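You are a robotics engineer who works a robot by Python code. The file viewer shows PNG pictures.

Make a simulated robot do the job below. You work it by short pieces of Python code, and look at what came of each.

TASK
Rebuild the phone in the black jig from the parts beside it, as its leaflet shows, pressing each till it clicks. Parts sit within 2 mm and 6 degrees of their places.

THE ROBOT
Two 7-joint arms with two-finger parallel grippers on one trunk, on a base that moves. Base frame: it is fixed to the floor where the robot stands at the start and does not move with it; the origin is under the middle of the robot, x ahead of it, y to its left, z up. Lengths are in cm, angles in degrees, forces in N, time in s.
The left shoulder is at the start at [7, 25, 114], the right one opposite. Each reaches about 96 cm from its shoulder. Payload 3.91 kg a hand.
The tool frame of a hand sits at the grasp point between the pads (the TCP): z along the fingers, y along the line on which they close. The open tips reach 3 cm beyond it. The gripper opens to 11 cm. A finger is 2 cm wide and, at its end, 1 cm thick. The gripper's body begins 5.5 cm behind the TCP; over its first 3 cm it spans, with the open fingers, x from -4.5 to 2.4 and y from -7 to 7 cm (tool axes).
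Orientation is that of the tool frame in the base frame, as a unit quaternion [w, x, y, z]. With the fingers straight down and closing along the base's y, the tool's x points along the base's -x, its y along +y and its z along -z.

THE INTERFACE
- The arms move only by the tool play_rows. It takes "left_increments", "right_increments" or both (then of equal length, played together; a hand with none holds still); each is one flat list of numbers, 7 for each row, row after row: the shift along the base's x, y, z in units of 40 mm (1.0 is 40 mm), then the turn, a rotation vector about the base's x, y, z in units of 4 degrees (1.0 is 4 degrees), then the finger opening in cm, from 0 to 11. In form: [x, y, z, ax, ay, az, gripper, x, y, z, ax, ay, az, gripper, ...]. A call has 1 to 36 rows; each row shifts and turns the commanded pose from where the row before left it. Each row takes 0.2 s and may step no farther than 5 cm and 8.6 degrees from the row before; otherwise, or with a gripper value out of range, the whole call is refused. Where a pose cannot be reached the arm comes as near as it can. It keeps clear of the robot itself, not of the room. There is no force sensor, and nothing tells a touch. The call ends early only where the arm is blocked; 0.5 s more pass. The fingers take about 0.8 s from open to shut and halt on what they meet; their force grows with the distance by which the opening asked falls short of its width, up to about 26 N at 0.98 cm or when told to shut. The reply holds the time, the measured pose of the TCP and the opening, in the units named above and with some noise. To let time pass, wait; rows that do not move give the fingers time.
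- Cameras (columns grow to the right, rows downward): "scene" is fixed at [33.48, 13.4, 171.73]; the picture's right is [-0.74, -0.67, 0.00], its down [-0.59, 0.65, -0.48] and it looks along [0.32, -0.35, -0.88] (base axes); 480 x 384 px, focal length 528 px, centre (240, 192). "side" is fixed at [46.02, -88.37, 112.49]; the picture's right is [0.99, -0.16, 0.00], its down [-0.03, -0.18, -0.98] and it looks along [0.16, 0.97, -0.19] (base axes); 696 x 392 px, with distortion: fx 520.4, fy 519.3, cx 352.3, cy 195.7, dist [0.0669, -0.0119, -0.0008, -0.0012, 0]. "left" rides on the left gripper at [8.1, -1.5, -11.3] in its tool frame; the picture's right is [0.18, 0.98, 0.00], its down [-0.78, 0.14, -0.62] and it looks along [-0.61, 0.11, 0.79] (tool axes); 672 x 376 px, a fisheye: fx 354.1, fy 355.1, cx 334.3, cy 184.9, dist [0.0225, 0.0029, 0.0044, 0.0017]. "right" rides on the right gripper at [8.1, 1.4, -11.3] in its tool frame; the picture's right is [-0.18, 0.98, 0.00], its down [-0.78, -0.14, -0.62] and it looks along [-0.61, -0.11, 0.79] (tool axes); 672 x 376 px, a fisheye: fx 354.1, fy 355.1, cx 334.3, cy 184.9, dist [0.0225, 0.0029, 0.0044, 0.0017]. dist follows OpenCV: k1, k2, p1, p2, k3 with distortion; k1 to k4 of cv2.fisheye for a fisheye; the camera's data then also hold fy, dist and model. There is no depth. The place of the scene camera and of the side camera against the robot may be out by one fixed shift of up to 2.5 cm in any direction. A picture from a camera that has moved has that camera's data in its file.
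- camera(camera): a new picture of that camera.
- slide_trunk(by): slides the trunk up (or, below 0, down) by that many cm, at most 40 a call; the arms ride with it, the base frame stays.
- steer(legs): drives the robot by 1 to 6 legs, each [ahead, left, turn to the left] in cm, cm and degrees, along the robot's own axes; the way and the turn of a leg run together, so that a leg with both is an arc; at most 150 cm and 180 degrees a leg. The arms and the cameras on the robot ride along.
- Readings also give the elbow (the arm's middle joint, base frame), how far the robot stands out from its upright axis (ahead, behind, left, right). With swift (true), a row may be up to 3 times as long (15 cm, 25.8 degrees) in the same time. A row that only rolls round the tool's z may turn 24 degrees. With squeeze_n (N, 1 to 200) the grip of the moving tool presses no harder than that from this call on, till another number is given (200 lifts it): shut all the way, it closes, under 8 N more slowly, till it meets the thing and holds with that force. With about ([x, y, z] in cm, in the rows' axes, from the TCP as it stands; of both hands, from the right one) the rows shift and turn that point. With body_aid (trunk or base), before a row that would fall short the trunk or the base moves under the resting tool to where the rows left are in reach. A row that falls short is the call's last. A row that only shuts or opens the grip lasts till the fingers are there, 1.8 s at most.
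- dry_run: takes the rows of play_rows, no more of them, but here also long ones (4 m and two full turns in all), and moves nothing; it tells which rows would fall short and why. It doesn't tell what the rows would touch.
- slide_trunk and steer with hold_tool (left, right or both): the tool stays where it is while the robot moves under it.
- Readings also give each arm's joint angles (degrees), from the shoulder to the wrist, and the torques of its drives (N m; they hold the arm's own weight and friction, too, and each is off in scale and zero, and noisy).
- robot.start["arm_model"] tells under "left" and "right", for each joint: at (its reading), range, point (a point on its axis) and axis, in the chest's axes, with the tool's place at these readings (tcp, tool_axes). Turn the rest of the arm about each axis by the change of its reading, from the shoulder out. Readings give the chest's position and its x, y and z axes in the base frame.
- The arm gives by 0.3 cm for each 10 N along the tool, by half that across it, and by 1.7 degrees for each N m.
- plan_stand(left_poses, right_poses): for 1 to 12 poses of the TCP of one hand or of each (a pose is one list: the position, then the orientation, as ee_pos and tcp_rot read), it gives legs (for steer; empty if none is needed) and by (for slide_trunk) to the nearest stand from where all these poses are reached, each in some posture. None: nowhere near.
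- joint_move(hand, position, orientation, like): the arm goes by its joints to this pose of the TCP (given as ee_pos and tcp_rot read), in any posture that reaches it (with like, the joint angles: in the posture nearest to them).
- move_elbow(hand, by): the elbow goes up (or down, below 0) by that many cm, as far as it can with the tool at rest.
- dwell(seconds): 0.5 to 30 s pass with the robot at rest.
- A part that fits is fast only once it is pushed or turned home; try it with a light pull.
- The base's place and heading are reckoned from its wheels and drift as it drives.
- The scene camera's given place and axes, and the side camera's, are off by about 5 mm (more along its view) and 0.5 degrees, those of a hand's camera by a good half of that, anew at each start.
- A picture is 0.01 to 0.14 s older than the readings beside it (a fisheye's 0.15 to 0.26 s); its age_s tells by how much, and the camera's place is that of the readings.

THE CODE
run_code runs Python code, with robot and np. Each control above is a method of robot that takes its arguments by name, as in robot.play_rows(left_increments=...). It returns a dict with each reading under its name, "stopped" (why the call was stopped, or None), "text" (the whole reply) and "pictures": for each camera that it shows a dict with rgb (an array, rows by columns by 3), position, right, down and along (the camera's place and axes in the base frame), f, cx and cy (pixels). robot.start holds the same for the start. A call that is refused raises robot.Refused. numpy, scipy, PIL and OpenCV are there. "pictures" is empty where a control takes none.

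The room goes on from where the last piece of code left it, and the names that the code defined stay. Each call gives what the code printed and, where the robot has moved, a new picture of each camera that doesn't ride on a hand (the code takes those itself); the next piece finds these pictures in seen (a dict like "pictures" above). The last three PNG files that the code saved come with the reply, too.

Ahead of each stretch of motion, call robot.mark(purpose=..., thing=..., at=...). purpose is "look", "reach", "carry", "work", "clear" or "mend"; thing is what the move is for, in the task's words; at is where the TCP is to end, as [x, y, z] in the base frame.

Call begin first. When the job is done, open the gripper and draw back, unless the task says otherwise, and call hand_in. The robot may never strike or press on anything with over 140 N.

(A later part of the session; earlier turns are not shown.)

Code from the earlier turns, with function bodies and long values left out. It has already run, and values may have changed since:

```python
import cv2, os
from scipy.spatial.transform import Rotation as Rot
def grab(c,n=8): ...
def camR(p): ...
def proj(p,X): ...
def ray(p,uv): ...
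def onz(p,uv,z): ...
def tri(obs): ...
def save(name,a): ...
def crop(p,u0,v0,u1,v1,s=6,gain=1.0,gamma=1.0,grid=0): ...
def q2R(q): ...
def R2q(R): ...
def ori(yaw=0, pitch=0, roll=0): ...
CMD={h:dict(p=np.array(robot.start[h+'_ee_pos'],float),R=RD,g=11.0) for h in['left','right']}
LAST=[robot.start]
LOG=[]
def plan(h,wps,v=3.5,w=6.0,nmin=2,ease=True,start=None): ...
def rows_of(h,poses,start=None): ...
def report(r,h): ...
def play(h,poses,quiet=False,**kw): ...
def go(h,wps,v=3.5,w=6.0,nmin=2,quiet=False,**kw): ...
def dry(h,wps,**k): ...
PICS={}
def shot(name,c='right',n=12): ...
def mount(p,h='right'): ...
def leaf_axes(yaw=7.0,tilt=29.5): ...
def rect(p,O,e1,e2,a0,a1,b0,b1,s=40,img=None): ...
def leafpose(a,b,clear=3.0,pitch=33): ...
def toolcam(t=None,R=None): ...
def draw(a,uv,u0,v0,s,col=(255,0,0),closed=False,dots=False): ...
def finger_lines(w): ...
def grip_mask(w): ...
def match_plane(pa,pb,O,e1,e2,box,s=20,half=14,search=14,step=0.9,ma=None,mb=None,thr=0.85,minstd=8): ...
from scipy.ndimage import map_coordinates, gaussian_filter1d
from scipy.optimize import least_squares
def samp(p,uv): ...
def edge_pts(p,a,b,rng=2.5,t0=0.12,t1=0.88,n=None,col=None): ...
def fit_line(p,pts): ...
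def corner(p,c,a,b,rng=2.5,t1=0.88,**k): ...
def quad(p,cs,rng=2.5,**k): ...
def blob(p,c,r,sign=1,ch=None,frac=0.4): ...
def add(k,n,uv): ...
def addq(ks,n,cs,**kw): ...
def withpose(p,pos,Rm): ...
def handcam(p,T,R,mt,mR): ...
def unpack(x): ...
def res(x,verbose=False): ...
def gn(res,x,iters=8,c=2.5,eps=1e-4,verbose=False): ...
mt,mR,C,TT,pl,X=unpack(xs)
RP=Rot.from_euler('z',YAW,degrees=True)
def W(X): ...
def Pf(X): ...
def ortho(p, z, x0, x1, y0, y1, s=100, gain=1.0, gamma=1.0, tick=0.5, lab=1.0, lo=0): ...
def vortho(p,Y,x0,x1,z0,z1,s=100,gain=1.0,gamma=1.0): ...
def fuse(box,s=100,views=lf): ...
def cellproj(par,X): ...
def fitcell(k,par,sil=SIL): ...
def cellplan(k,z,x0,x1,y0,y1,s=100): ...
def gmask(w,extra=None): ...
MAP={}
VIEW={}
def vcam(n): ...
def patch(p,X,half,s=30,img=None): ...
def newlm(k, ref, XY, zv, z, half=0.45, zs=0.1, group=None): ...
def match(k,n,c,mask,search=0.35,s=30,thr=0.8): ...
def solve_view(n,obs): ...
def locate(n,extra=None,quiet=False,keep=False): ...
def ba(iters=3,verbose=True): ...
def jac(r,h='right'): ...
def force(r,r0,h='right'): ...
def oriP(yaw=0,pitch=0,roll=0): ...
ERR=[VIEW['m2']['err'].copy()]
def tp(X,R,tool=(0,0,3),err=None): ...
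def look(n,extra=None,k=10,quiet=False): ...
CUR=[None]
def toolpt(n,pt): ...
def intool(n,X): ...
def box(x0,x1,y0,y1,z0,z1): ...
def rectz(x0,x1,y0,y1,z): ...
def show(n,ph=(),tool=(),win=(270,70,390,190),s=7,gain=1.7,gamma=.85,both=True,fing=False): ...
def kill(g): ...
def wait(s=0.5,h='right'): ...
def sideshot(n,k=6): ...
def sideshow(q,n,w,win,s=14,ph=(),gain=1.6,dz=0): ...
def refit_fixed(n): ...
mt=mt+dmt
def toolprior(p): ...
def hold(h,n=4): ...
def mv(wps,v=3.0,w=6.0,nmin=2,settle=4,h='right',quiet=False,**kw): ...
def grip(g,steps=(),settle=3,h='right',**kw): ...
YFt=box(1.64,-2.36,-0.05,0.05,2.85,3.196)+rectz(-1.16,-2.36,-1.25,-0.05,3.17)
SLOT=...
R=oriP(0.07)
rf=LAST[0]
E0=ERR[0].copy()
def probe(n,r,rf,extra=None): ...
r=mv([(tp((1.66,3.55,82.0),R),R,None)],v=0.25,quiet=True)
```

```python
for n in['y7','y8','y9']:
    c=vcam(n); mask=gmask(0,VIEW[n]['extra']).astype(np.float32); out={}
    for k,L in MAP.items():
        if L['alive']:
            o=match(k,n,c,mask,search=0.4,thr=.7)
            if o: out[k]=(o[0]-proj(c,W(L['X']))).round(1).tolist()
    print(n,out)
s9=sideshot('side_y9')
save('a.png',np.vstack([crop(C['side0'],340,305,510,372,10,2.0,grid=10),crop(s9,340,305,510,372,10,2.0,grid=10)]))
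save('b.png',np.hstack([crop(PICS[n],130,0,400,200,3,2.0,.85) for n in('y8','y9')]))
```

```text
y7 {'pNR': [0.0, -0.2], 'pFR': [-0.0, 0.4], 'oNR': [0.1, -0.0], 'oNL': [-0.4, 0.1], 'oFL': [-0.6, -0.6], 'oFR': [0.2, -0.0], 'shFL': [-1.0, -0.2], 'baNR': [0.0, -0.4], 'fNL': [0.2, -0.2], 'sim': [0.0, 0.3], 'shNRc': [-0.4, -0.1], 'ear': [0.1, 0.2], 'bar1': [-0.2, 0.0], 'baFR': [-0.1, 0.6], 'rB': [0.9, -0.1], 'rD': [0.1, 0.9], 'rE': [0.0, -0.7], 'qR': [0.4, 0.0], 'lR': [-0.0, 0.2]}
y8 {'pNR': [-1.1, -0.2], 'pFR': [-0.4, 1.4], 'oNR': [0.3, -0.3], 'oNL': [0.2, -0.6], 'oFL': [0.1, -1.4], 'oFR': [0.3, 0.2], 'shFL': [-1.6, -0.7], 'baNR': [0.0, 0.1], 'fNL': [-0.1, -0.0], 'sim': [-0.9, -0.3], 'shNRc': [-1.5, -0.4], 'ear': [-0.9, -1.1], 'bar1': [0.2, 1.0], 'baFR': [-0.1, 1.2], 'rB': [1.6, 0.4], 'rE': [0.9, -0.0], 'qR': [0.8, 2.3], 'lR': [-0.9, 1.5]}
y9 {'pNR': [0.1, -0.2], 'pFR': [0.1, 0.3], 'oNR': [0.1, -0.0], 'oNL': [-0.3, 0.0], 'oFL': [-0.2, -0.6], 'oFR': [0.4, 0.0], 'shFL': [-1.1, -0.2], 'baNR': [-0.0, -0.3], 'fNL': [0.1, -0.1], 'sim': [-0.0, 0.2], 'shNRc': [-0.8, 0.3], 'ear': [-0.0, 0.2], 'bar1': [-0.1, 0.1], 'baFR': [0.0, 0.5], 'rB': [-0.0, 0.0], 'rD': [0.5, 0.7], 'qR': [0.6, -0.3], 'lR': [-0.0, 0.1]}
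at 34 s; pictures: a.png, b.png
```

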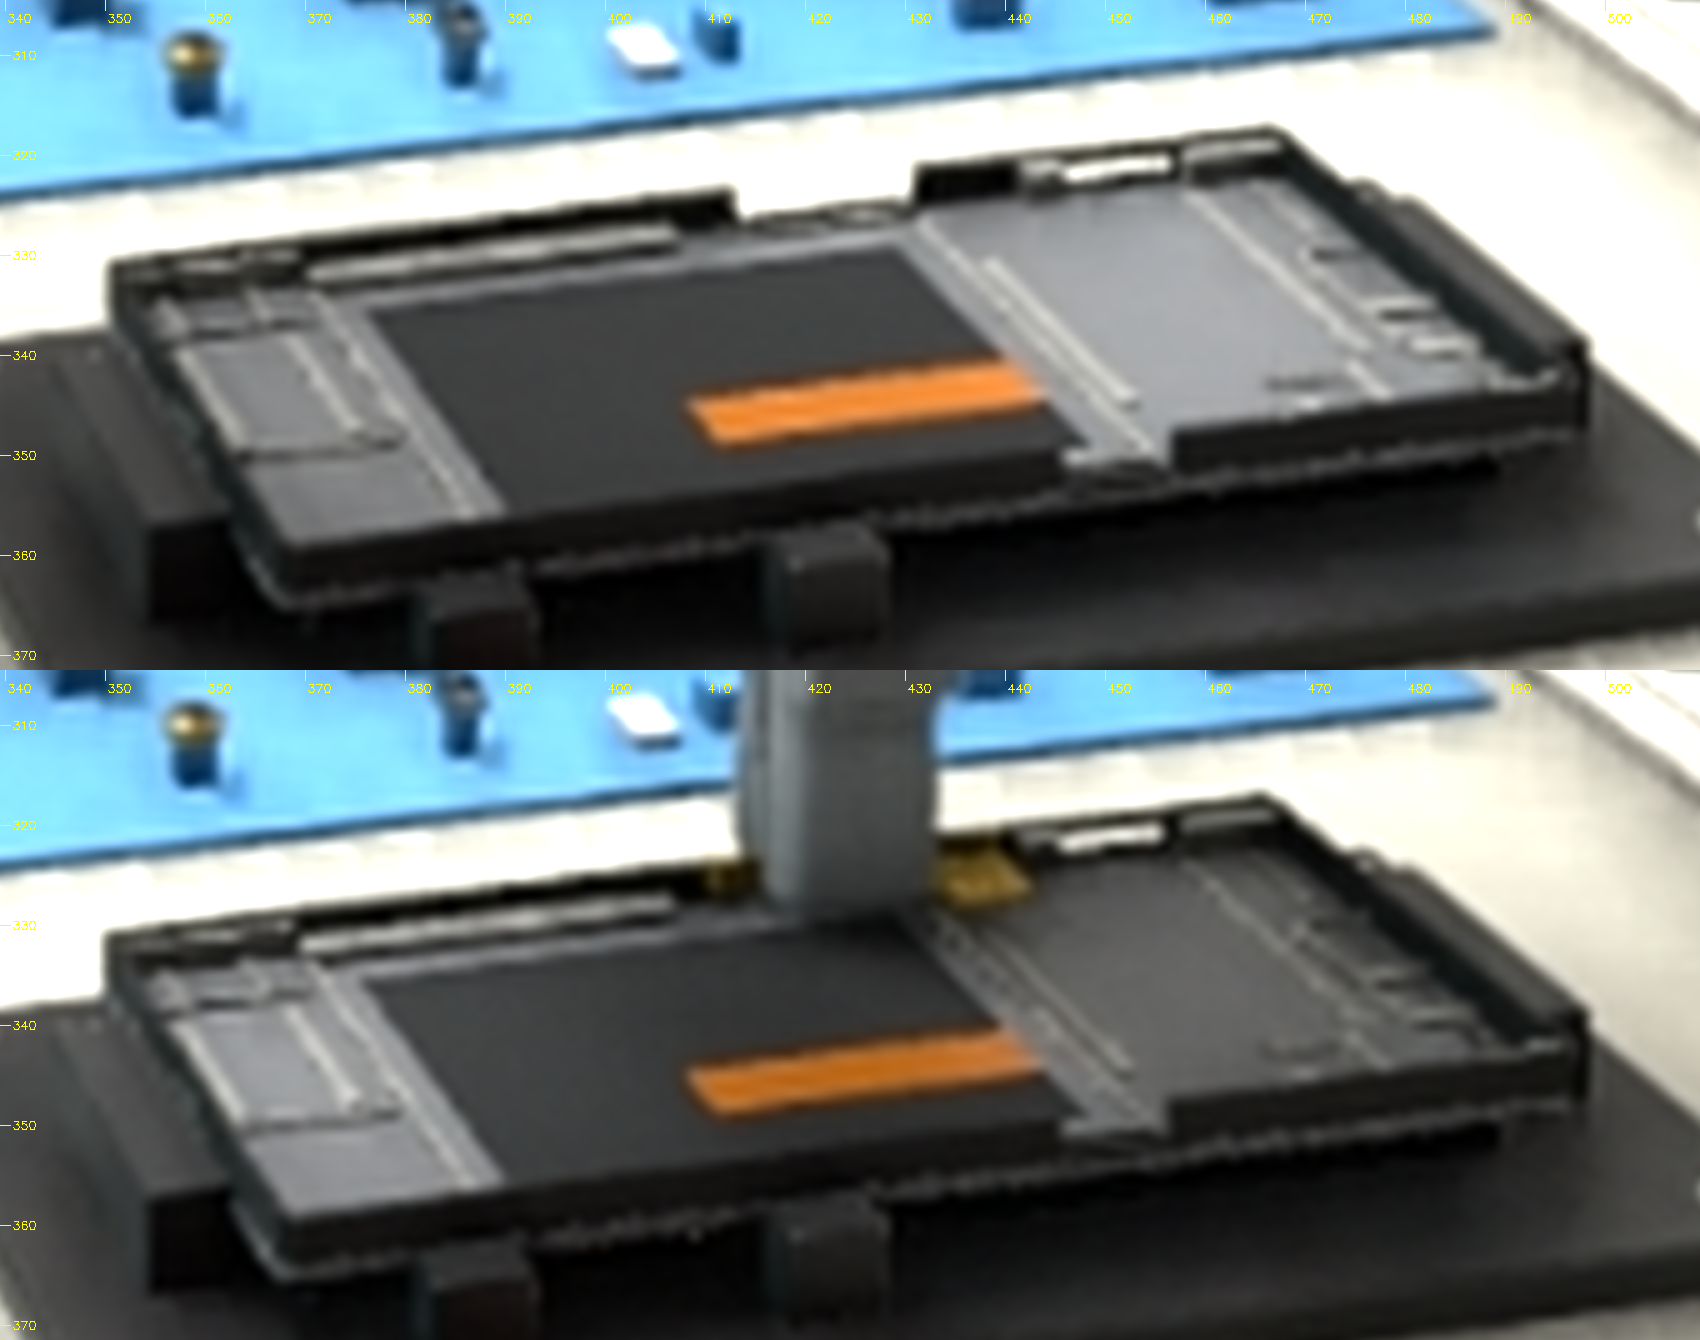

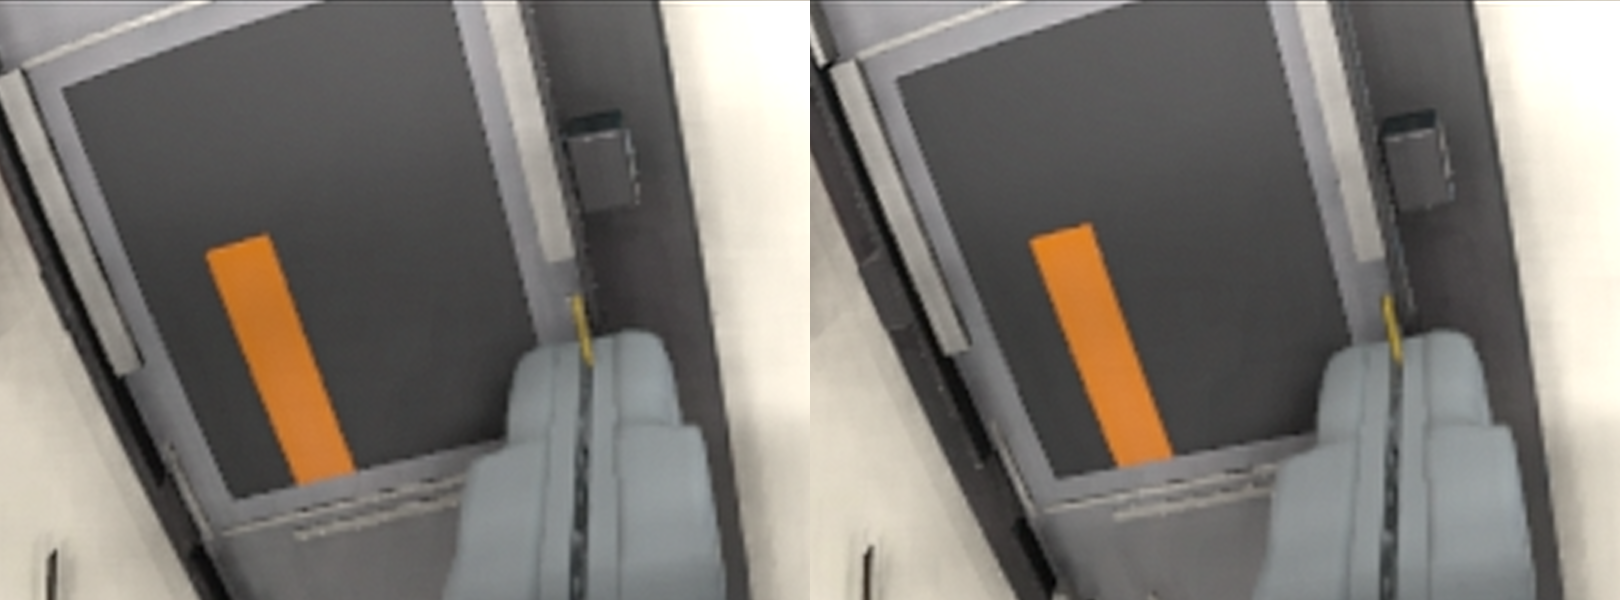

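```python
for h,c,r in LOG[-6:]: print(r['time'],Pf(c['p']).round(2),(np.array(r['right_ee_pos'])-c['p']).round(2),r['right_tcp_rot'],r['right_joint torques'],(jac(r)[1]-c['p']).round(2))
for n in['y5','y6','y7','y8','y9']: print(n,(toolprior(PICS[n])[0]-PICS[n]['cmd']['p']).round(2))
ONPHONE={'pad','frame'}
def split(n,search=0.6):
    v=VIEW[n]; mask=gmask(v['w'],v['extra']).astype(np.float32); v['T'],v['R']=v['T0']+(VIEW['y7']['T']-VIEW['y7']['T0']),VIEW['y7']['R']
    c=vcam(n); om={};op={}
    for k,L in MAP.items():
        if L['alive']:
            o=match(k,n,c,mask,search=search,thr=.72)
            if o: (op if L['group'] in ONPHONE else om)[k]=o[0]
    e,cv_=solve_view(n,om); c=vcam(n); print(n,'mat only tip',toolpt(n,(0,0,3)).round(3),'sd',np.sqrt(np.diag(cv_))[:3].round(3),len(om))
    X=np.array([MAP[k]['X'] for k in op]);U=np.array(list(op.values())); o=np.array([0,0,81.66])
    f=lambda x:(proj(c,W(o+x[:3]+Rot.from_rotvec(np.radians(x[3:])).apply(X-o)))-U).ravel()/.35
    so=least_squares(f,np.zeros(6),loss='cauchy',f_scale=2); print('  phone shift/turn',so.x.round(2),len(op),np.abs(f(so.x)*.35).max().round(1))
for n in['y6','y7','y8','y9']:
    T_,R_=VIEW[n]['T'],VIEW[n]['R']; split(n); 
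    if n!='y8': VIEW[n]['T'],VIEW[n]['R']=T_,R_
for k in MAP: MAP[k]['obs'].pop('y8',None)
save('a.png',np.vstack([sideshow(s9,'y9',0.2,(400,310,455,338),16,[np.array([toolpt('y9',x) for x in l]) for l in YFt],gain=2.5),
  np.hstack([crop(PICS['right0'],300,75,440,145,6.29,3,.8)[:448,:880],crop(C['scene0'],210,120,340,190,6.77,3,.8)[:448,:880]])[:, :1760] if False else np.zeros((1,1760,3))]))
save('b.png',crop(C['side0'],325,335,525,392,9,4,.8,grid=10))
```

```text
22.8 [-6.000e-02  2.101e+01  8.385e+01] [-0.39 -0.03  0.22] [0.0, -0.052, 0.999, 0.003] [23.07, -0.72, 10.42, 4.67, 0.27, 0.07, 0.35] [-0.55  0.    0.57]
26.3 [ 1.96  3.4  85.77] [-0.35  0.05  0.32] [-0.001, -0.051, 0.999, -0.003] [22.16, 2.67, 10.42, 4.38, 0.31, 0.04, 0.35] [-0.56  0.1   0.57]
28.2 [ 1.83  3.45 84.91] [-0.34  0.02  0.2 ] [-0.001, -0.051, 0.999, -0.003] [21.67, 2.88, 10.36, 4.42, 0.34, 0.2, 0.31] [-0.57 -0.01  0.51]
29.9 [ 1.83  3.5  84.62] [-0.24 -0.    0.4 ] [0.0, -0.051, 0.999, -0.003] [19.69, 2.52, 8.86, 3.96, 0.39, 0.37, 0.33] [-0.54  0.04  0.71]
31.8 [ 1.83  3.49 84.32] [-0.27  0.15  0.56] [0.0, -0.051, 0.999, -0.003] [17.82, 1.78, 7.6, 3.46, 0.34, 0.04, 0.34] [-0.5   0.13  0.94]
33.7 [ 1.83  3.49 84.9 ] [-0.34 -0.04  0.13] [-0.001, -0.051, 0.999, -0.003] [22.52, 2.22, 10.38, 4.1, 0.36, 0.2, 0.31] [-0.63  0.04  0.5 ]
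y5 [-0.31 -0.04  0.15]
y6 [-0.28  0.01  0.05]
y7 [-0.25 -0.01  0.24]
y8 [-0.17  0.14  0.42]
y9 [-0.24 -0.03 -0.03]
y6 mat only tip [ 1.621  3.509 82.006] sd [0.029 0.037 0.051] 8
  phone shift/turn [-0.04  0.   -0.04  0.23 -0.24  0.13] 10 0.5
y7 mat only tip [ 1.668  3.522 81.867] sd [0.029 0.033 0.05 ] 8
  phone shift/turn [-0.01 -0.03 -0.1  -0.35 -0.52  0.26] 12 9.1
y8 mat only tip [ 1.67   3.596 81.786] sd [0.027 0.034 0.05 ] 7
  phone shift/turn [-0.03  0.09  0.27 -5.77  0.36  0.03] 12 1.1
y9 mat only tip [ 1.623  3.534 81.957] sd [0.028 0.035 0.051] 8
  phone shift/turn [-0.02  0.02 -0.03  0.44 -0.47  0.27] 12 9.3
at 34 s; pictures: a.png, b.png
```

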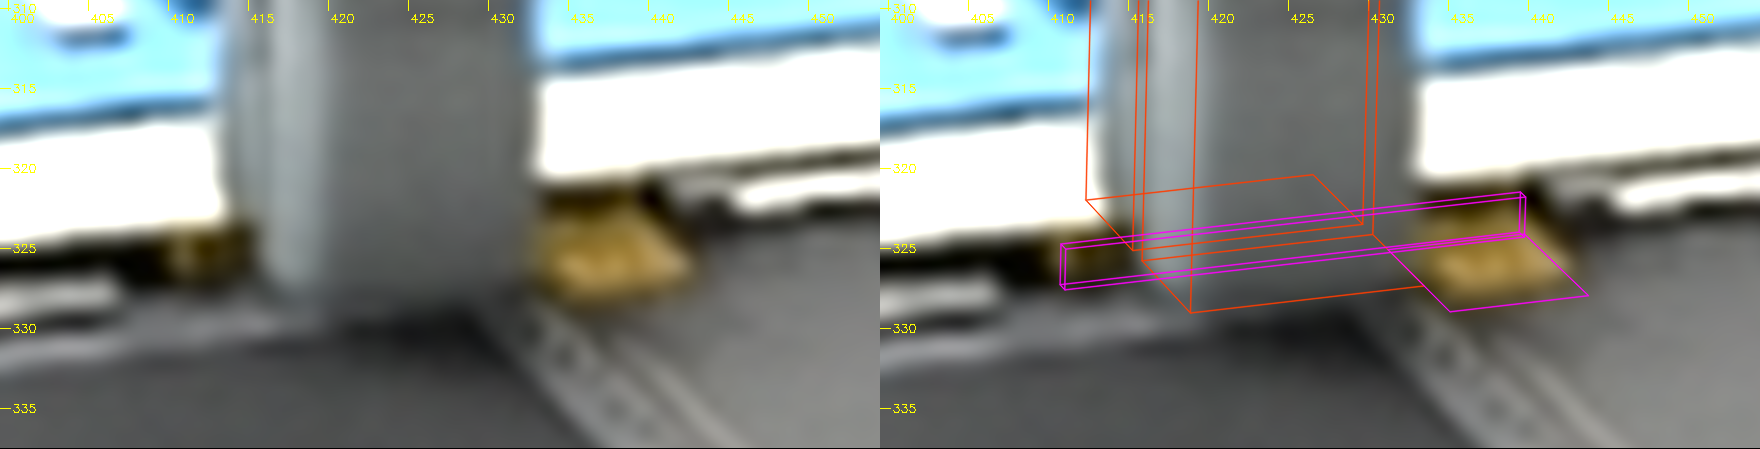

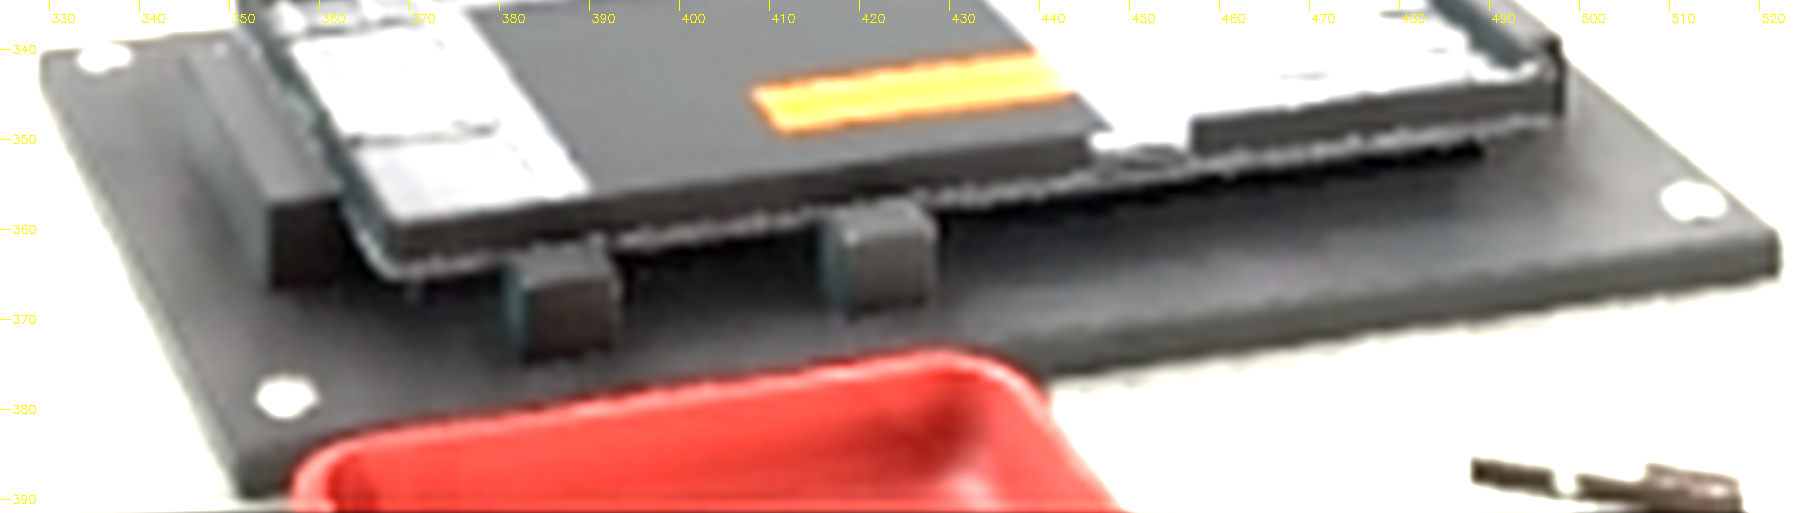

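```python
def side_state(q,ref=None):
    # height of wall tops against the start picture (cm, + = higher)
    out={}
    for nm,(A_,B_) in {'Lnear':((-7.5,3.78,82.25),(-4,3.78,82.25)),'Lmid':((-4,3.78,82.25),(-0.5,3.78,82.25)),'Lfar':((4.5,3.78,82.25),(7.8,3.78,82.25)),'Rnear':((-7.8,-3.62,82.25),(-5.8,-3.62,82.25)),'Rfar':((3.2,-3.62,82.25),(6.5,-3.62,82.25)),'matedge':((-9,10.74,80),(-1,10.74,80))}.items():
        d=[]
        for p in(ref or C['side0'],q):
            a,b=proj(C['side0'],W(A_)),proj(C['side0'],W(B_)); t=np.linspace(0,1,60)[:,None]; c=a*(1-t)+b*t; o=np.arange(-3,3.01,.1)
            pr=samp(p,c[:,None]+o[None,:,None]*np.array([0,1.])).mean(2).mean(0); g=-gaussian_filter1d(pr,4,order=1)
            if nm=='matedge': g=-g
            w=np.maximum(g-0.3*g.max(),0); d.append((w*o).sum()/w.sum())
        sc_=(proj(C['side0'],W(A_))-proj(C['side0'],W(np.array(A_)+[0,0,1])))[1]
        out[nm]=round(float(-(d[1]-d[0])/sc_),3)
    return out
print(side_state(s9)); print(side_state(PICS['side_y2'])); print(side_state(PICS['side_y5']))
def pshift(na,nb,win):
    A=crop(PICS[na],*win,8).astype(np.float32);B=crop(PICS[nb],win[0]-2,win[1]-2,win[2]+2,win[3]+2,8).astype(np.float32)
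    f=lambda I:I[...,0]-I[...,2]
    Cc=cv2.matchTemplate(f(B),f(A),cv2.TM_CCOEFF_NORMED); j,i=np.unravel_index(Cc.argmax(),Cc.shape); return (i/8-2,j/8-2,round(float(Cc.max()),2))
for n in['y6','y7','y8','y9']: print(n,pshift('y5',n,(316,92,330,108)))
```

```text
{'Lnear': -0.011, 'Lmid': 0.001, 'Lfar': 0.014, 'Rnear': -0.01, 'Rfar': 0.018, 'matedge': -0.0}
{'Lnear': 0.0, 'Lmid': 0.0, 'Lfar': 0.002, 'Rnear': -0.004, 'Rfar': -0.0, 'matedge': 0.001}
{'Lnear': 0.0, 'Lmid': 0.001, 'Lfar': -0.01, 'Rnear': 0.001, 'Rfar': 0.0, 'matedge': -0.0}
y6 (np.float64(0.0), np.float64(0.125), 0.98)
y7 (np.float64(-0.125), np.float64(0.125), 0.99)
y8 (np.float64(-0.25), np.float64(-0.625), 0.99)
y9 (np.float64(-0.125), np.float64(-0.375), 0.99)
at 34 s; pictures: none, as the robot has not moved
```

```python
ERR[0]=VIEW['y6']['err'].copy()
R=CMD['right']['R']; R2=oriP(0,27); EDGE=(1,0,3)
robot.mark(purpose='clear',thing='yellow flex',at=list(tp((1.66,3.55,83.5),R)))
mv([(tp((1.66,3.55,81.88),R),R,None)],v=0.3,settle=1,quiet=True)
grip(0.8,steps=(0.4,),settle=1,quiet=True)
OF=box(-8.1,-4.9,19.83,19.93,80.78,81.13)+rectz(-6.1,-4.9,19.93,21.13,80.81)
robot.mark(purpose='reach',thing='orange flex',at=list(tp((-7.12,19.88,80.95),R2,EDGE)))
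wps=[(tp((1.66,3.55,83.2),R),R,1.0,1.0),(tp((0.5,6.5,84.3),oriP(0,5)),oriP(0,5),1.2),(tp((-6.8,18.5,83.6),R2,EDGE),R2,1.2),(tp((-7.12,19.88,81.9),R2,EDGE),R2,1.2,1.5)]
dry('right',wps)
mv(wps)
look('o1'); print(toolpt('o1',EDGE).round(3))
save('a.png',show('o1',OF,fing=True,win=(275,70,385,160),s=8))
save('b.png',crop(sideshot('side_o1'),395,305,475,345,14,2.2,grid=10))
```

```text
12 every row is in reach
right t 38.7 pos [ 55.64 -12.74  85.1 ] err [-0.4   0.21  0.18] rot err [ 0.06  0.02 -0.06] w 1.28 stopped None
o1 n 14 rms 0.32 bad [] TCP(ph) [-7.717 19.952 85.017] sd [0.018 0.023 0.015] true-cmd(ph) [-0.292  0.132  0.093] vs prior [-0.05 -0.12 -0.04] rot [ 0.13 -0.02 -0.07]
[-7.245 19.958 81.891]
at 39 s; pictures: scene, side, a.png, b.png
```

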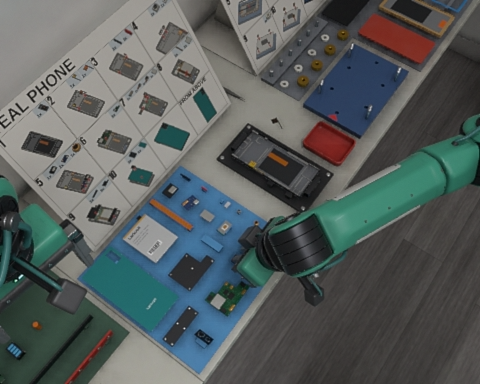

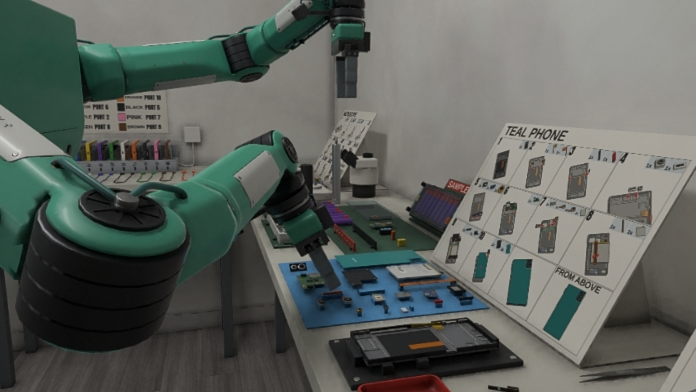

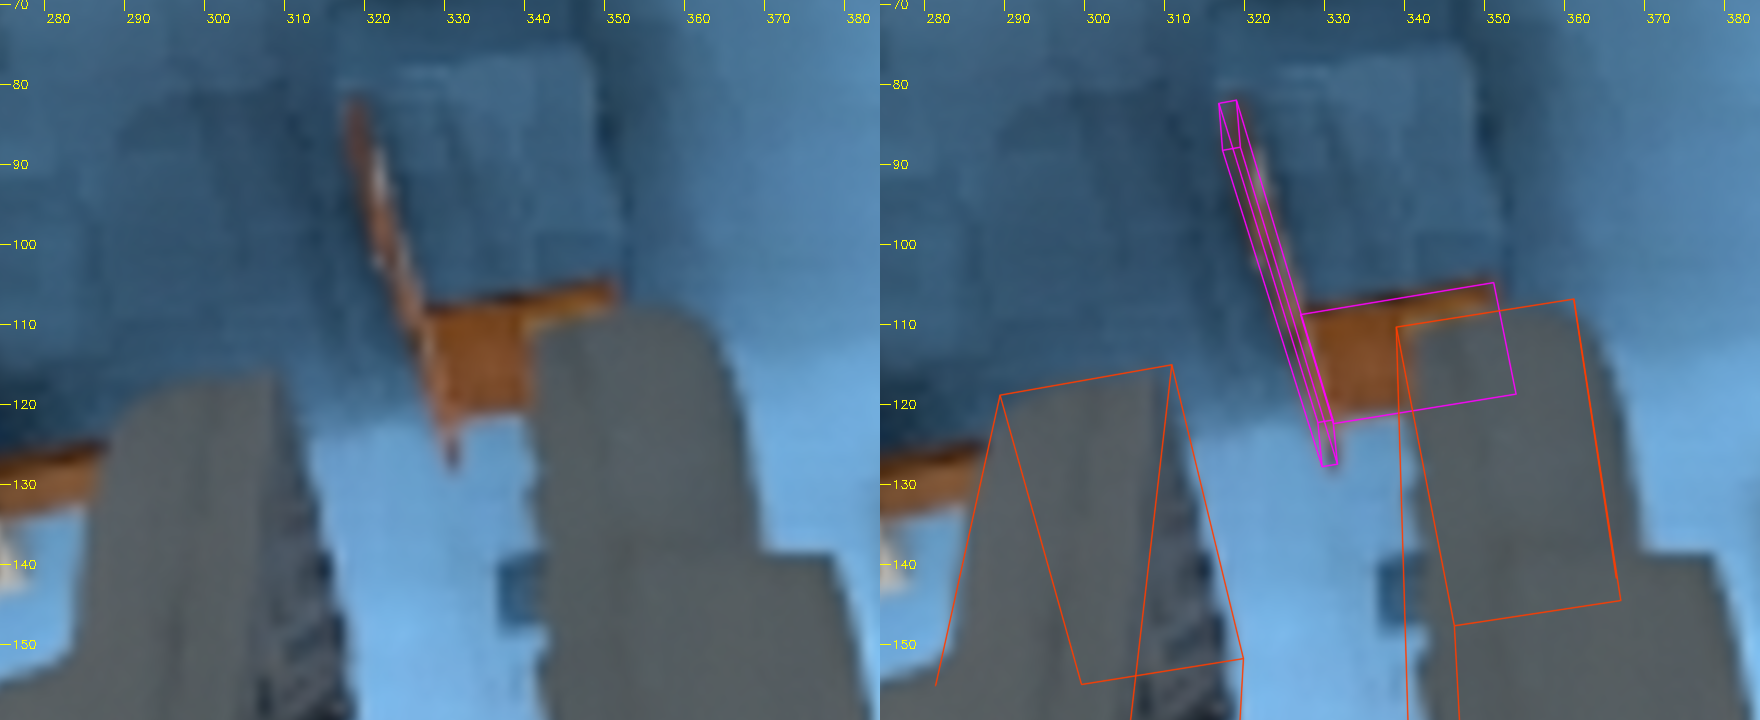

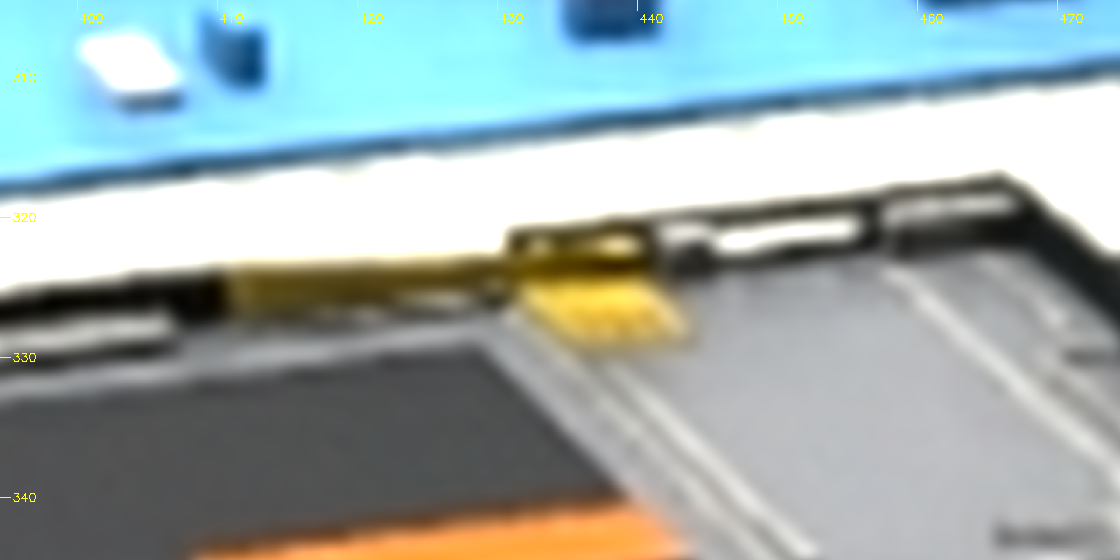

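```python
OF=box(-8.13,-4.92,19.86,19.96,80.78,81.13)+rectz(-6.14,-4.92,19.96,21.16,80.81)
mv([(tp((-7.15,19.91,80.99),R2,EDGE),R2,None)],v=0.5,settle=1,quiet=True)
r=grip(0,steps=(0.6,),squeeze_n=10)
kill('oflex'); look('o2'); print(toolpt('o2',EDGE).round(3))
OFt=[np.array([intool('o2',x) for x in l]) for l in OF]
save('a.png',show('o2',OF,fing=True,win=(295,75,365,135),s=10,gain=2.2))
save('b.png',vortho(PICS['side_o1'],3.55,-2,6,81,83,200,2,.8))
```

```text
right t 41.7 pos [ 55.91 -12.88  84.37] err [-0.23  0.1   0.35] rot err [ 0.19  0.02 -0.14] w 0.0 stopped None
o2 n 15 rms 0.25 bad [] TCP(ph) [-7.498 19.891 84.095] sd [0.017 0.017 0.013] true-cmd(ph) [-0.169  0.114  0.071] vs prior [-0.08  0.06 -0.11] rot [ 0.11  0.09 -0.19]
[-7.031 19.897 80.967]
at 42 s; pictures: scene, side, a.png, b.png
```

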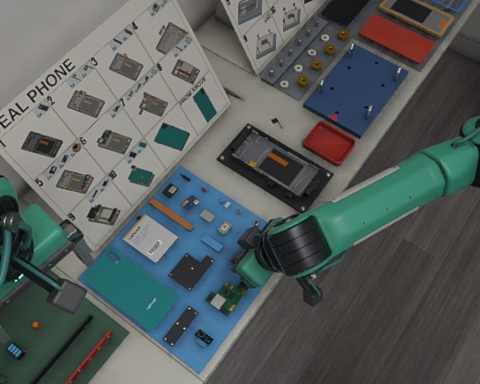

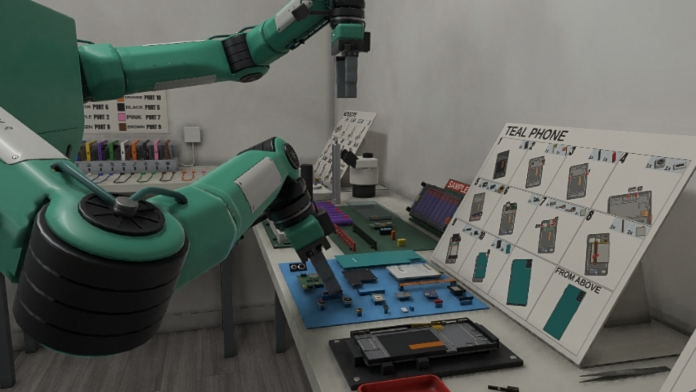

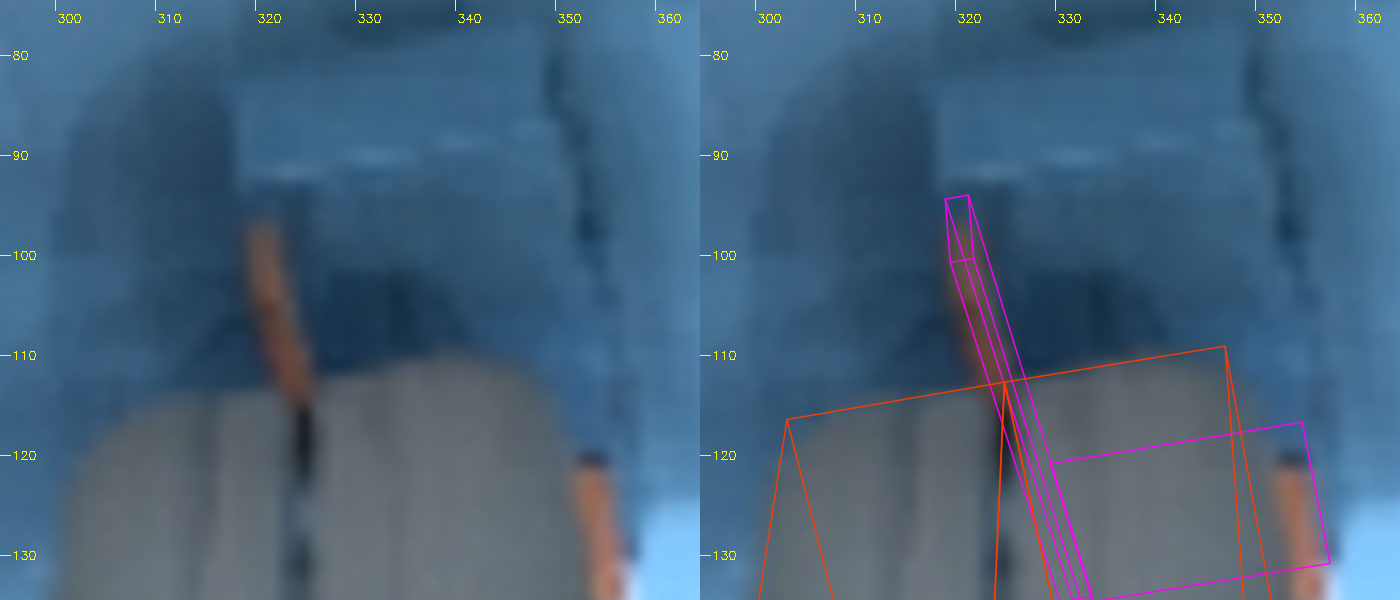

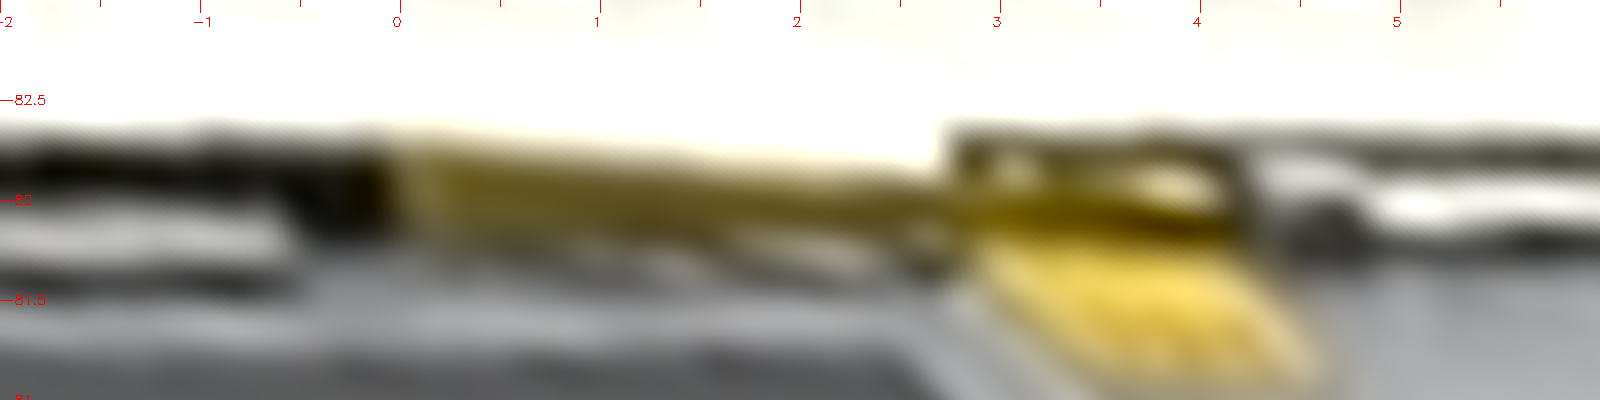

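```python
robot.mark(purpose='carry',thing='orange flex',at=list(tp((1.8,-3.535,81.87),R2,EDGE)))
mv([(tp((-7.03,19.9,82.4),R2,EDGE),R2,None,1.2),(tp((-6,17,83.9),R2,EDGE),R2),(tp((1.2,-2,83.9),R2,EDGE),R2),(tp((1.75,-3.45,82.8),R2,EDGE),R2,None,1.5)])
look('o3',extra=np.concatenate(OFt)); print(toolpt('o3',EDGE).round(3))
def T2P(n,ls): return [np.array([toolpt(n,x) for x in l]) for l in ls]
SLOTR=[np.array([(0.8,-3.42,81.76),(2.75,-3.42,81.76)]),np.array([(-1,-3.61,81.66),(5,-3.61,81.66)]),np.array([(-1,-3.62,82.25),(1.38,-3.62,82.25),(1.38,-3.62,81.8),(2.75,-3.62,81.8),(2.75,-3.62,82.25),(5,-3.62,82.25)])]
save('a.png',show('o3',SLOTR,OFt,win=(285,60,365,140),s=10,gain=3))
save('b.png',sideshow(sideshot('side_o3'),'o3',0.1,(425,320,480,360),16,T2P('o3',OFt)+SLOTR[2:],gain=2.5))
```

```text
right t 45.6 pos [ 67.08 -35.3   86.08] err [-0.3  -0.06  0.22] rot err [-0.17  0.   -0.11] w 0.0 stopped None
o3 n 12 rms 0.5 bad [] TCP(ph) [ 1.272 -3.581 85.986] sd [0.033 0.012 0.036] true-cmd(ph) [-0.175 -0.017  0.131] vs prior [-0.1   0.    0.03] rot [-0.28 -0.04 -0.01]
[ 1.744 -3.596 82.86 ]
at 46 s; pictures: scene, side, a.png, b.png
```

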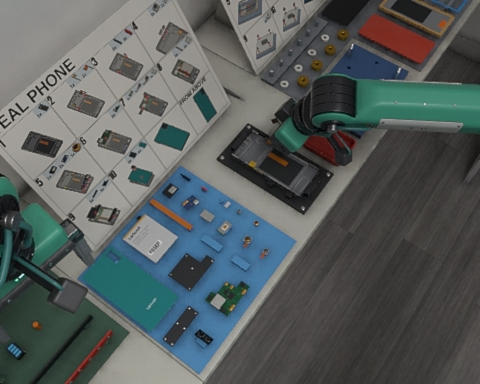

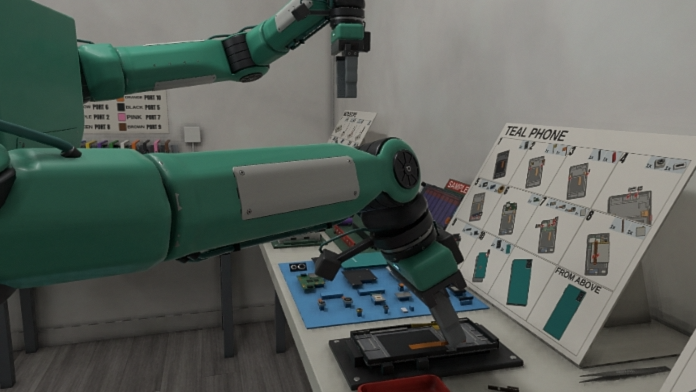

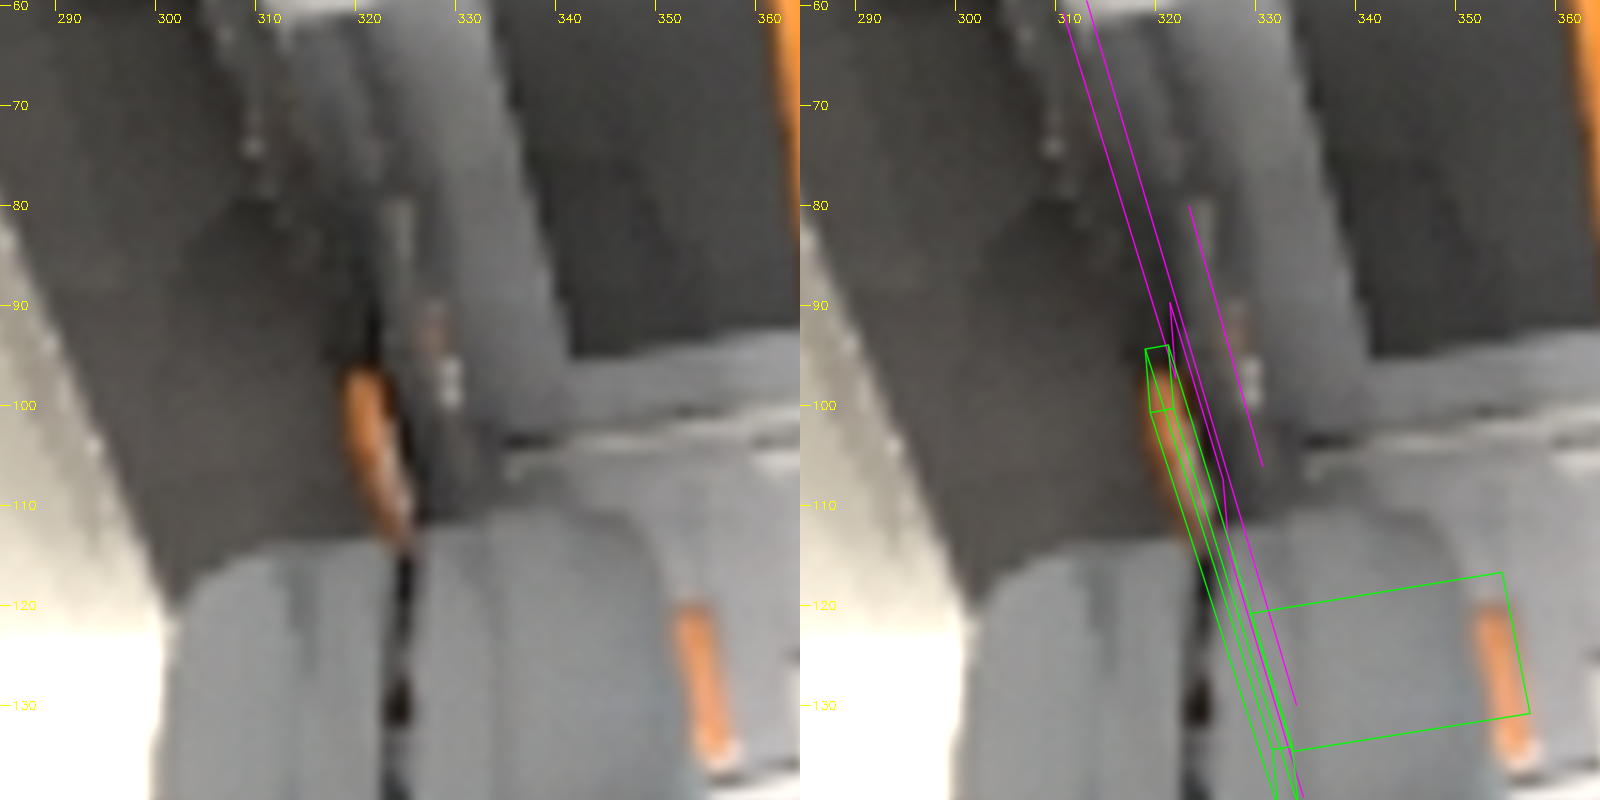

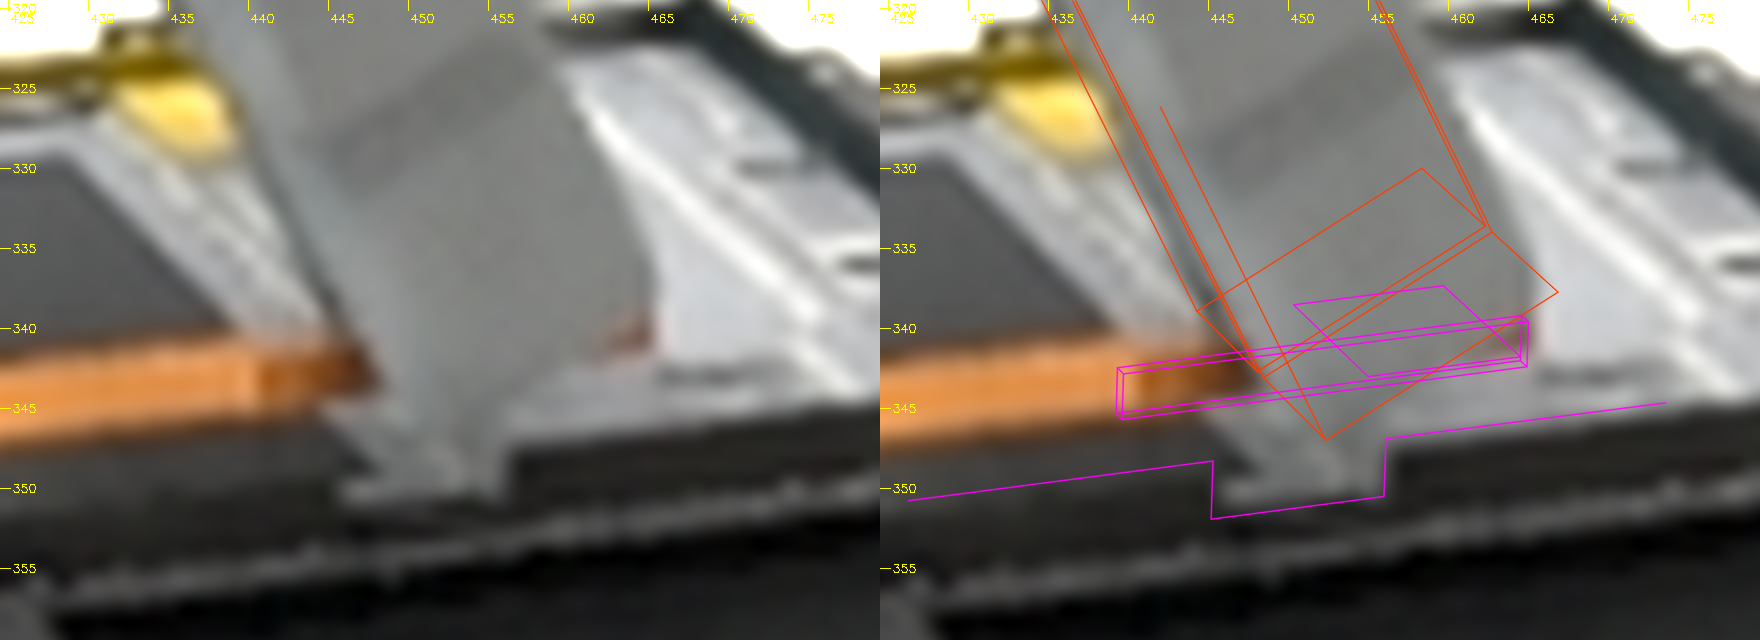

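```python
def relphone(n,quiet=False,search=0.3):
    v=VIEW[n]; mask=gmask(v['w'],v['extra']).astype(np.float32); c=vcam(n); obs={}
    for k,L in MAP.items():
        if L['alive'] and (L['group'] in ONPHONE):
            o=match(k,n,c,mask,search=search,thr=.78)
            if o: obs[k]=o[0]
    Xw=W(np.array([MAP[k]['X'] for k in obs]));U=np.array(list(obs.values())); T1,R1=v['T'],v['R']
    sg=np.array([0.35 if MAP[k]['group']!='frame' else 0.5 for k in obs])[:,None]
    def f(x):
        c=handcam(PICS[n],T1+x[:3],Rot.from_rotvec(np.radians(x[3:]))*R1,mt,mR)
        return np.concatenate([((proj(c,Xw)-U)/sg).ravel(),x[:3]/np.array([.1,.1,.04]),x[3:]/np.array([.08,.08,.35])])
    so=least_squares(f,np.zeros(6),loss='cauchy',f_scale=2); x=so.x
    v['T']=T1+x[:3]; v['R']=Rot.from_rotvec(np.radians(x[3:]))*R1; v['err']=v['T']-PICS[n]['cmd']['p']
    e=f(x)[:-6].reshape(-1,2)*sg
    if not quiet: print(' on phone',len(obs),'shift',RP.inv().apply(x[:3]).round(3),x[3:].round(2),'rms',np.sqrt((e**2).mean()).round(2),{k:ee.round(1).tolist() for k,ee in zip(obs,e) if np.abs(ee).max()>.8},'yaw',round(float(np.degrees((v['R']*PICS[n]['cmd']['R'].inv()).as_rotvec())[2]),2))
    if CUR[0]==n: ERR[0]=v['err'].copy()
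relphone('o3'); print(toolpt('o3',EDGE).round(3))
sh=VIEW['o3']['R'].inv().apply(RP.apply([0.08,0,0.08])); OFt=[l+sh for l in OFt]
print(T2P('o3',OFt)[0].round(2))
save('a.png',np.hstack([show('o3',SLOTR,OFt,win=(300,60,350,130),s=10,gain=3),ortho(vcam('o3'),81.75,-1,6,1.5,4.5,100,2.5)]))
```

```text
on phone 7 shift [-0.053 -0.019  0.034] [ 0.04 -0.01 -0.25] rms 0.35 {} yaw -0.26
[ 1.692 -3.616 82.894]
[[ 0.67 -3.65 82.78]
 [ 3.88 -3.66 82.79]
 [ 3.88 -3.56 82.79]
 [ 0.67 -3.55 82.78]
 [ 0.67 -3.65 82.78]]
at 46 s; pictures: a.png
```

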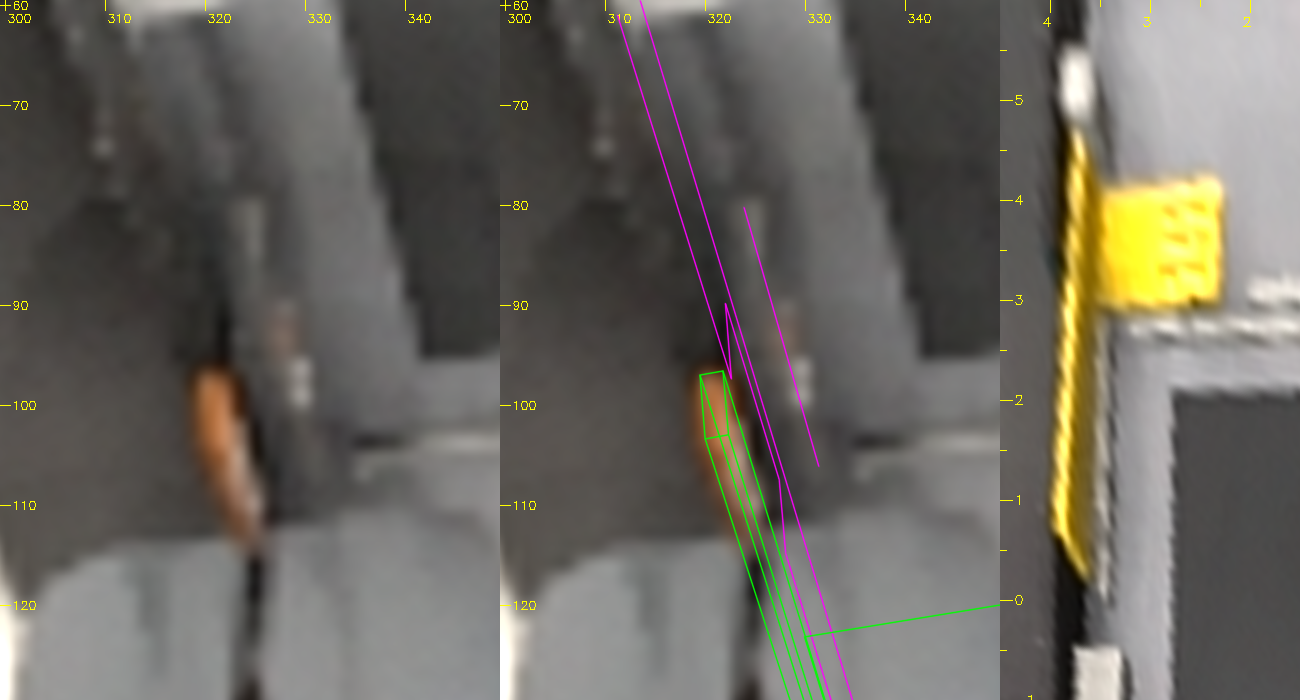

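```python
rf=LAST[0]; R2b=oriP(0.26,27)
r=mv([(tp((1.82,-3.49,82.45),R2b,EDGE),R2b,None),(tp((1.82,-3.545,82.1),R2b,EDGE),R2b,None),(tp((1.82,-3.545,81.9),R2b,EDGE),R2b,None)],v=0.35)
print(RP.inv().apply(force(r,rf)).round(1))
look('o4',extra=np.concatenate(OFt)); relphone('o4'); print(toolpt('o4',EDGE).round(3))
save('a.png',show('o4',SLOTR,OFt,win=(300,75,365,145),s=10,gain=3))
save('b.png',sideshow(sideshot('side_o4'),'o4',0.1,(425,330,480,360),16,T2P('o4',OFt)+SLOTR[2:],gain=3))
```

```text
right t 47.7 pos [ 67.18 -35.19  85.15] err [-0.33 -0.02  0.29] rot err [-0.05  0.01  0.13] w 0.0 stopped None
[2.7 0.7 1. ]
o4 n 11 rms 0.46 bad [] TCP(ph) [ 1.341 -3.503 85.077] sd [0.031 0.011 0.034] true-cmd(ph) [-0.236  0.008  0.215] vs prior [-0.1  -0.02  0.02] rot [-0.22 -0.03  0.16]
 on phone 7 shift [-0.036 -0.011  0.023] [ 0.04 -0.01 -0.23] rms 0.34 {'oFR': [-0.2, -0.9]} yaw -0.07
[ 1.777 -3.523 81.973]
at 48 s; pictures: scene, side, a.png, b.png
```

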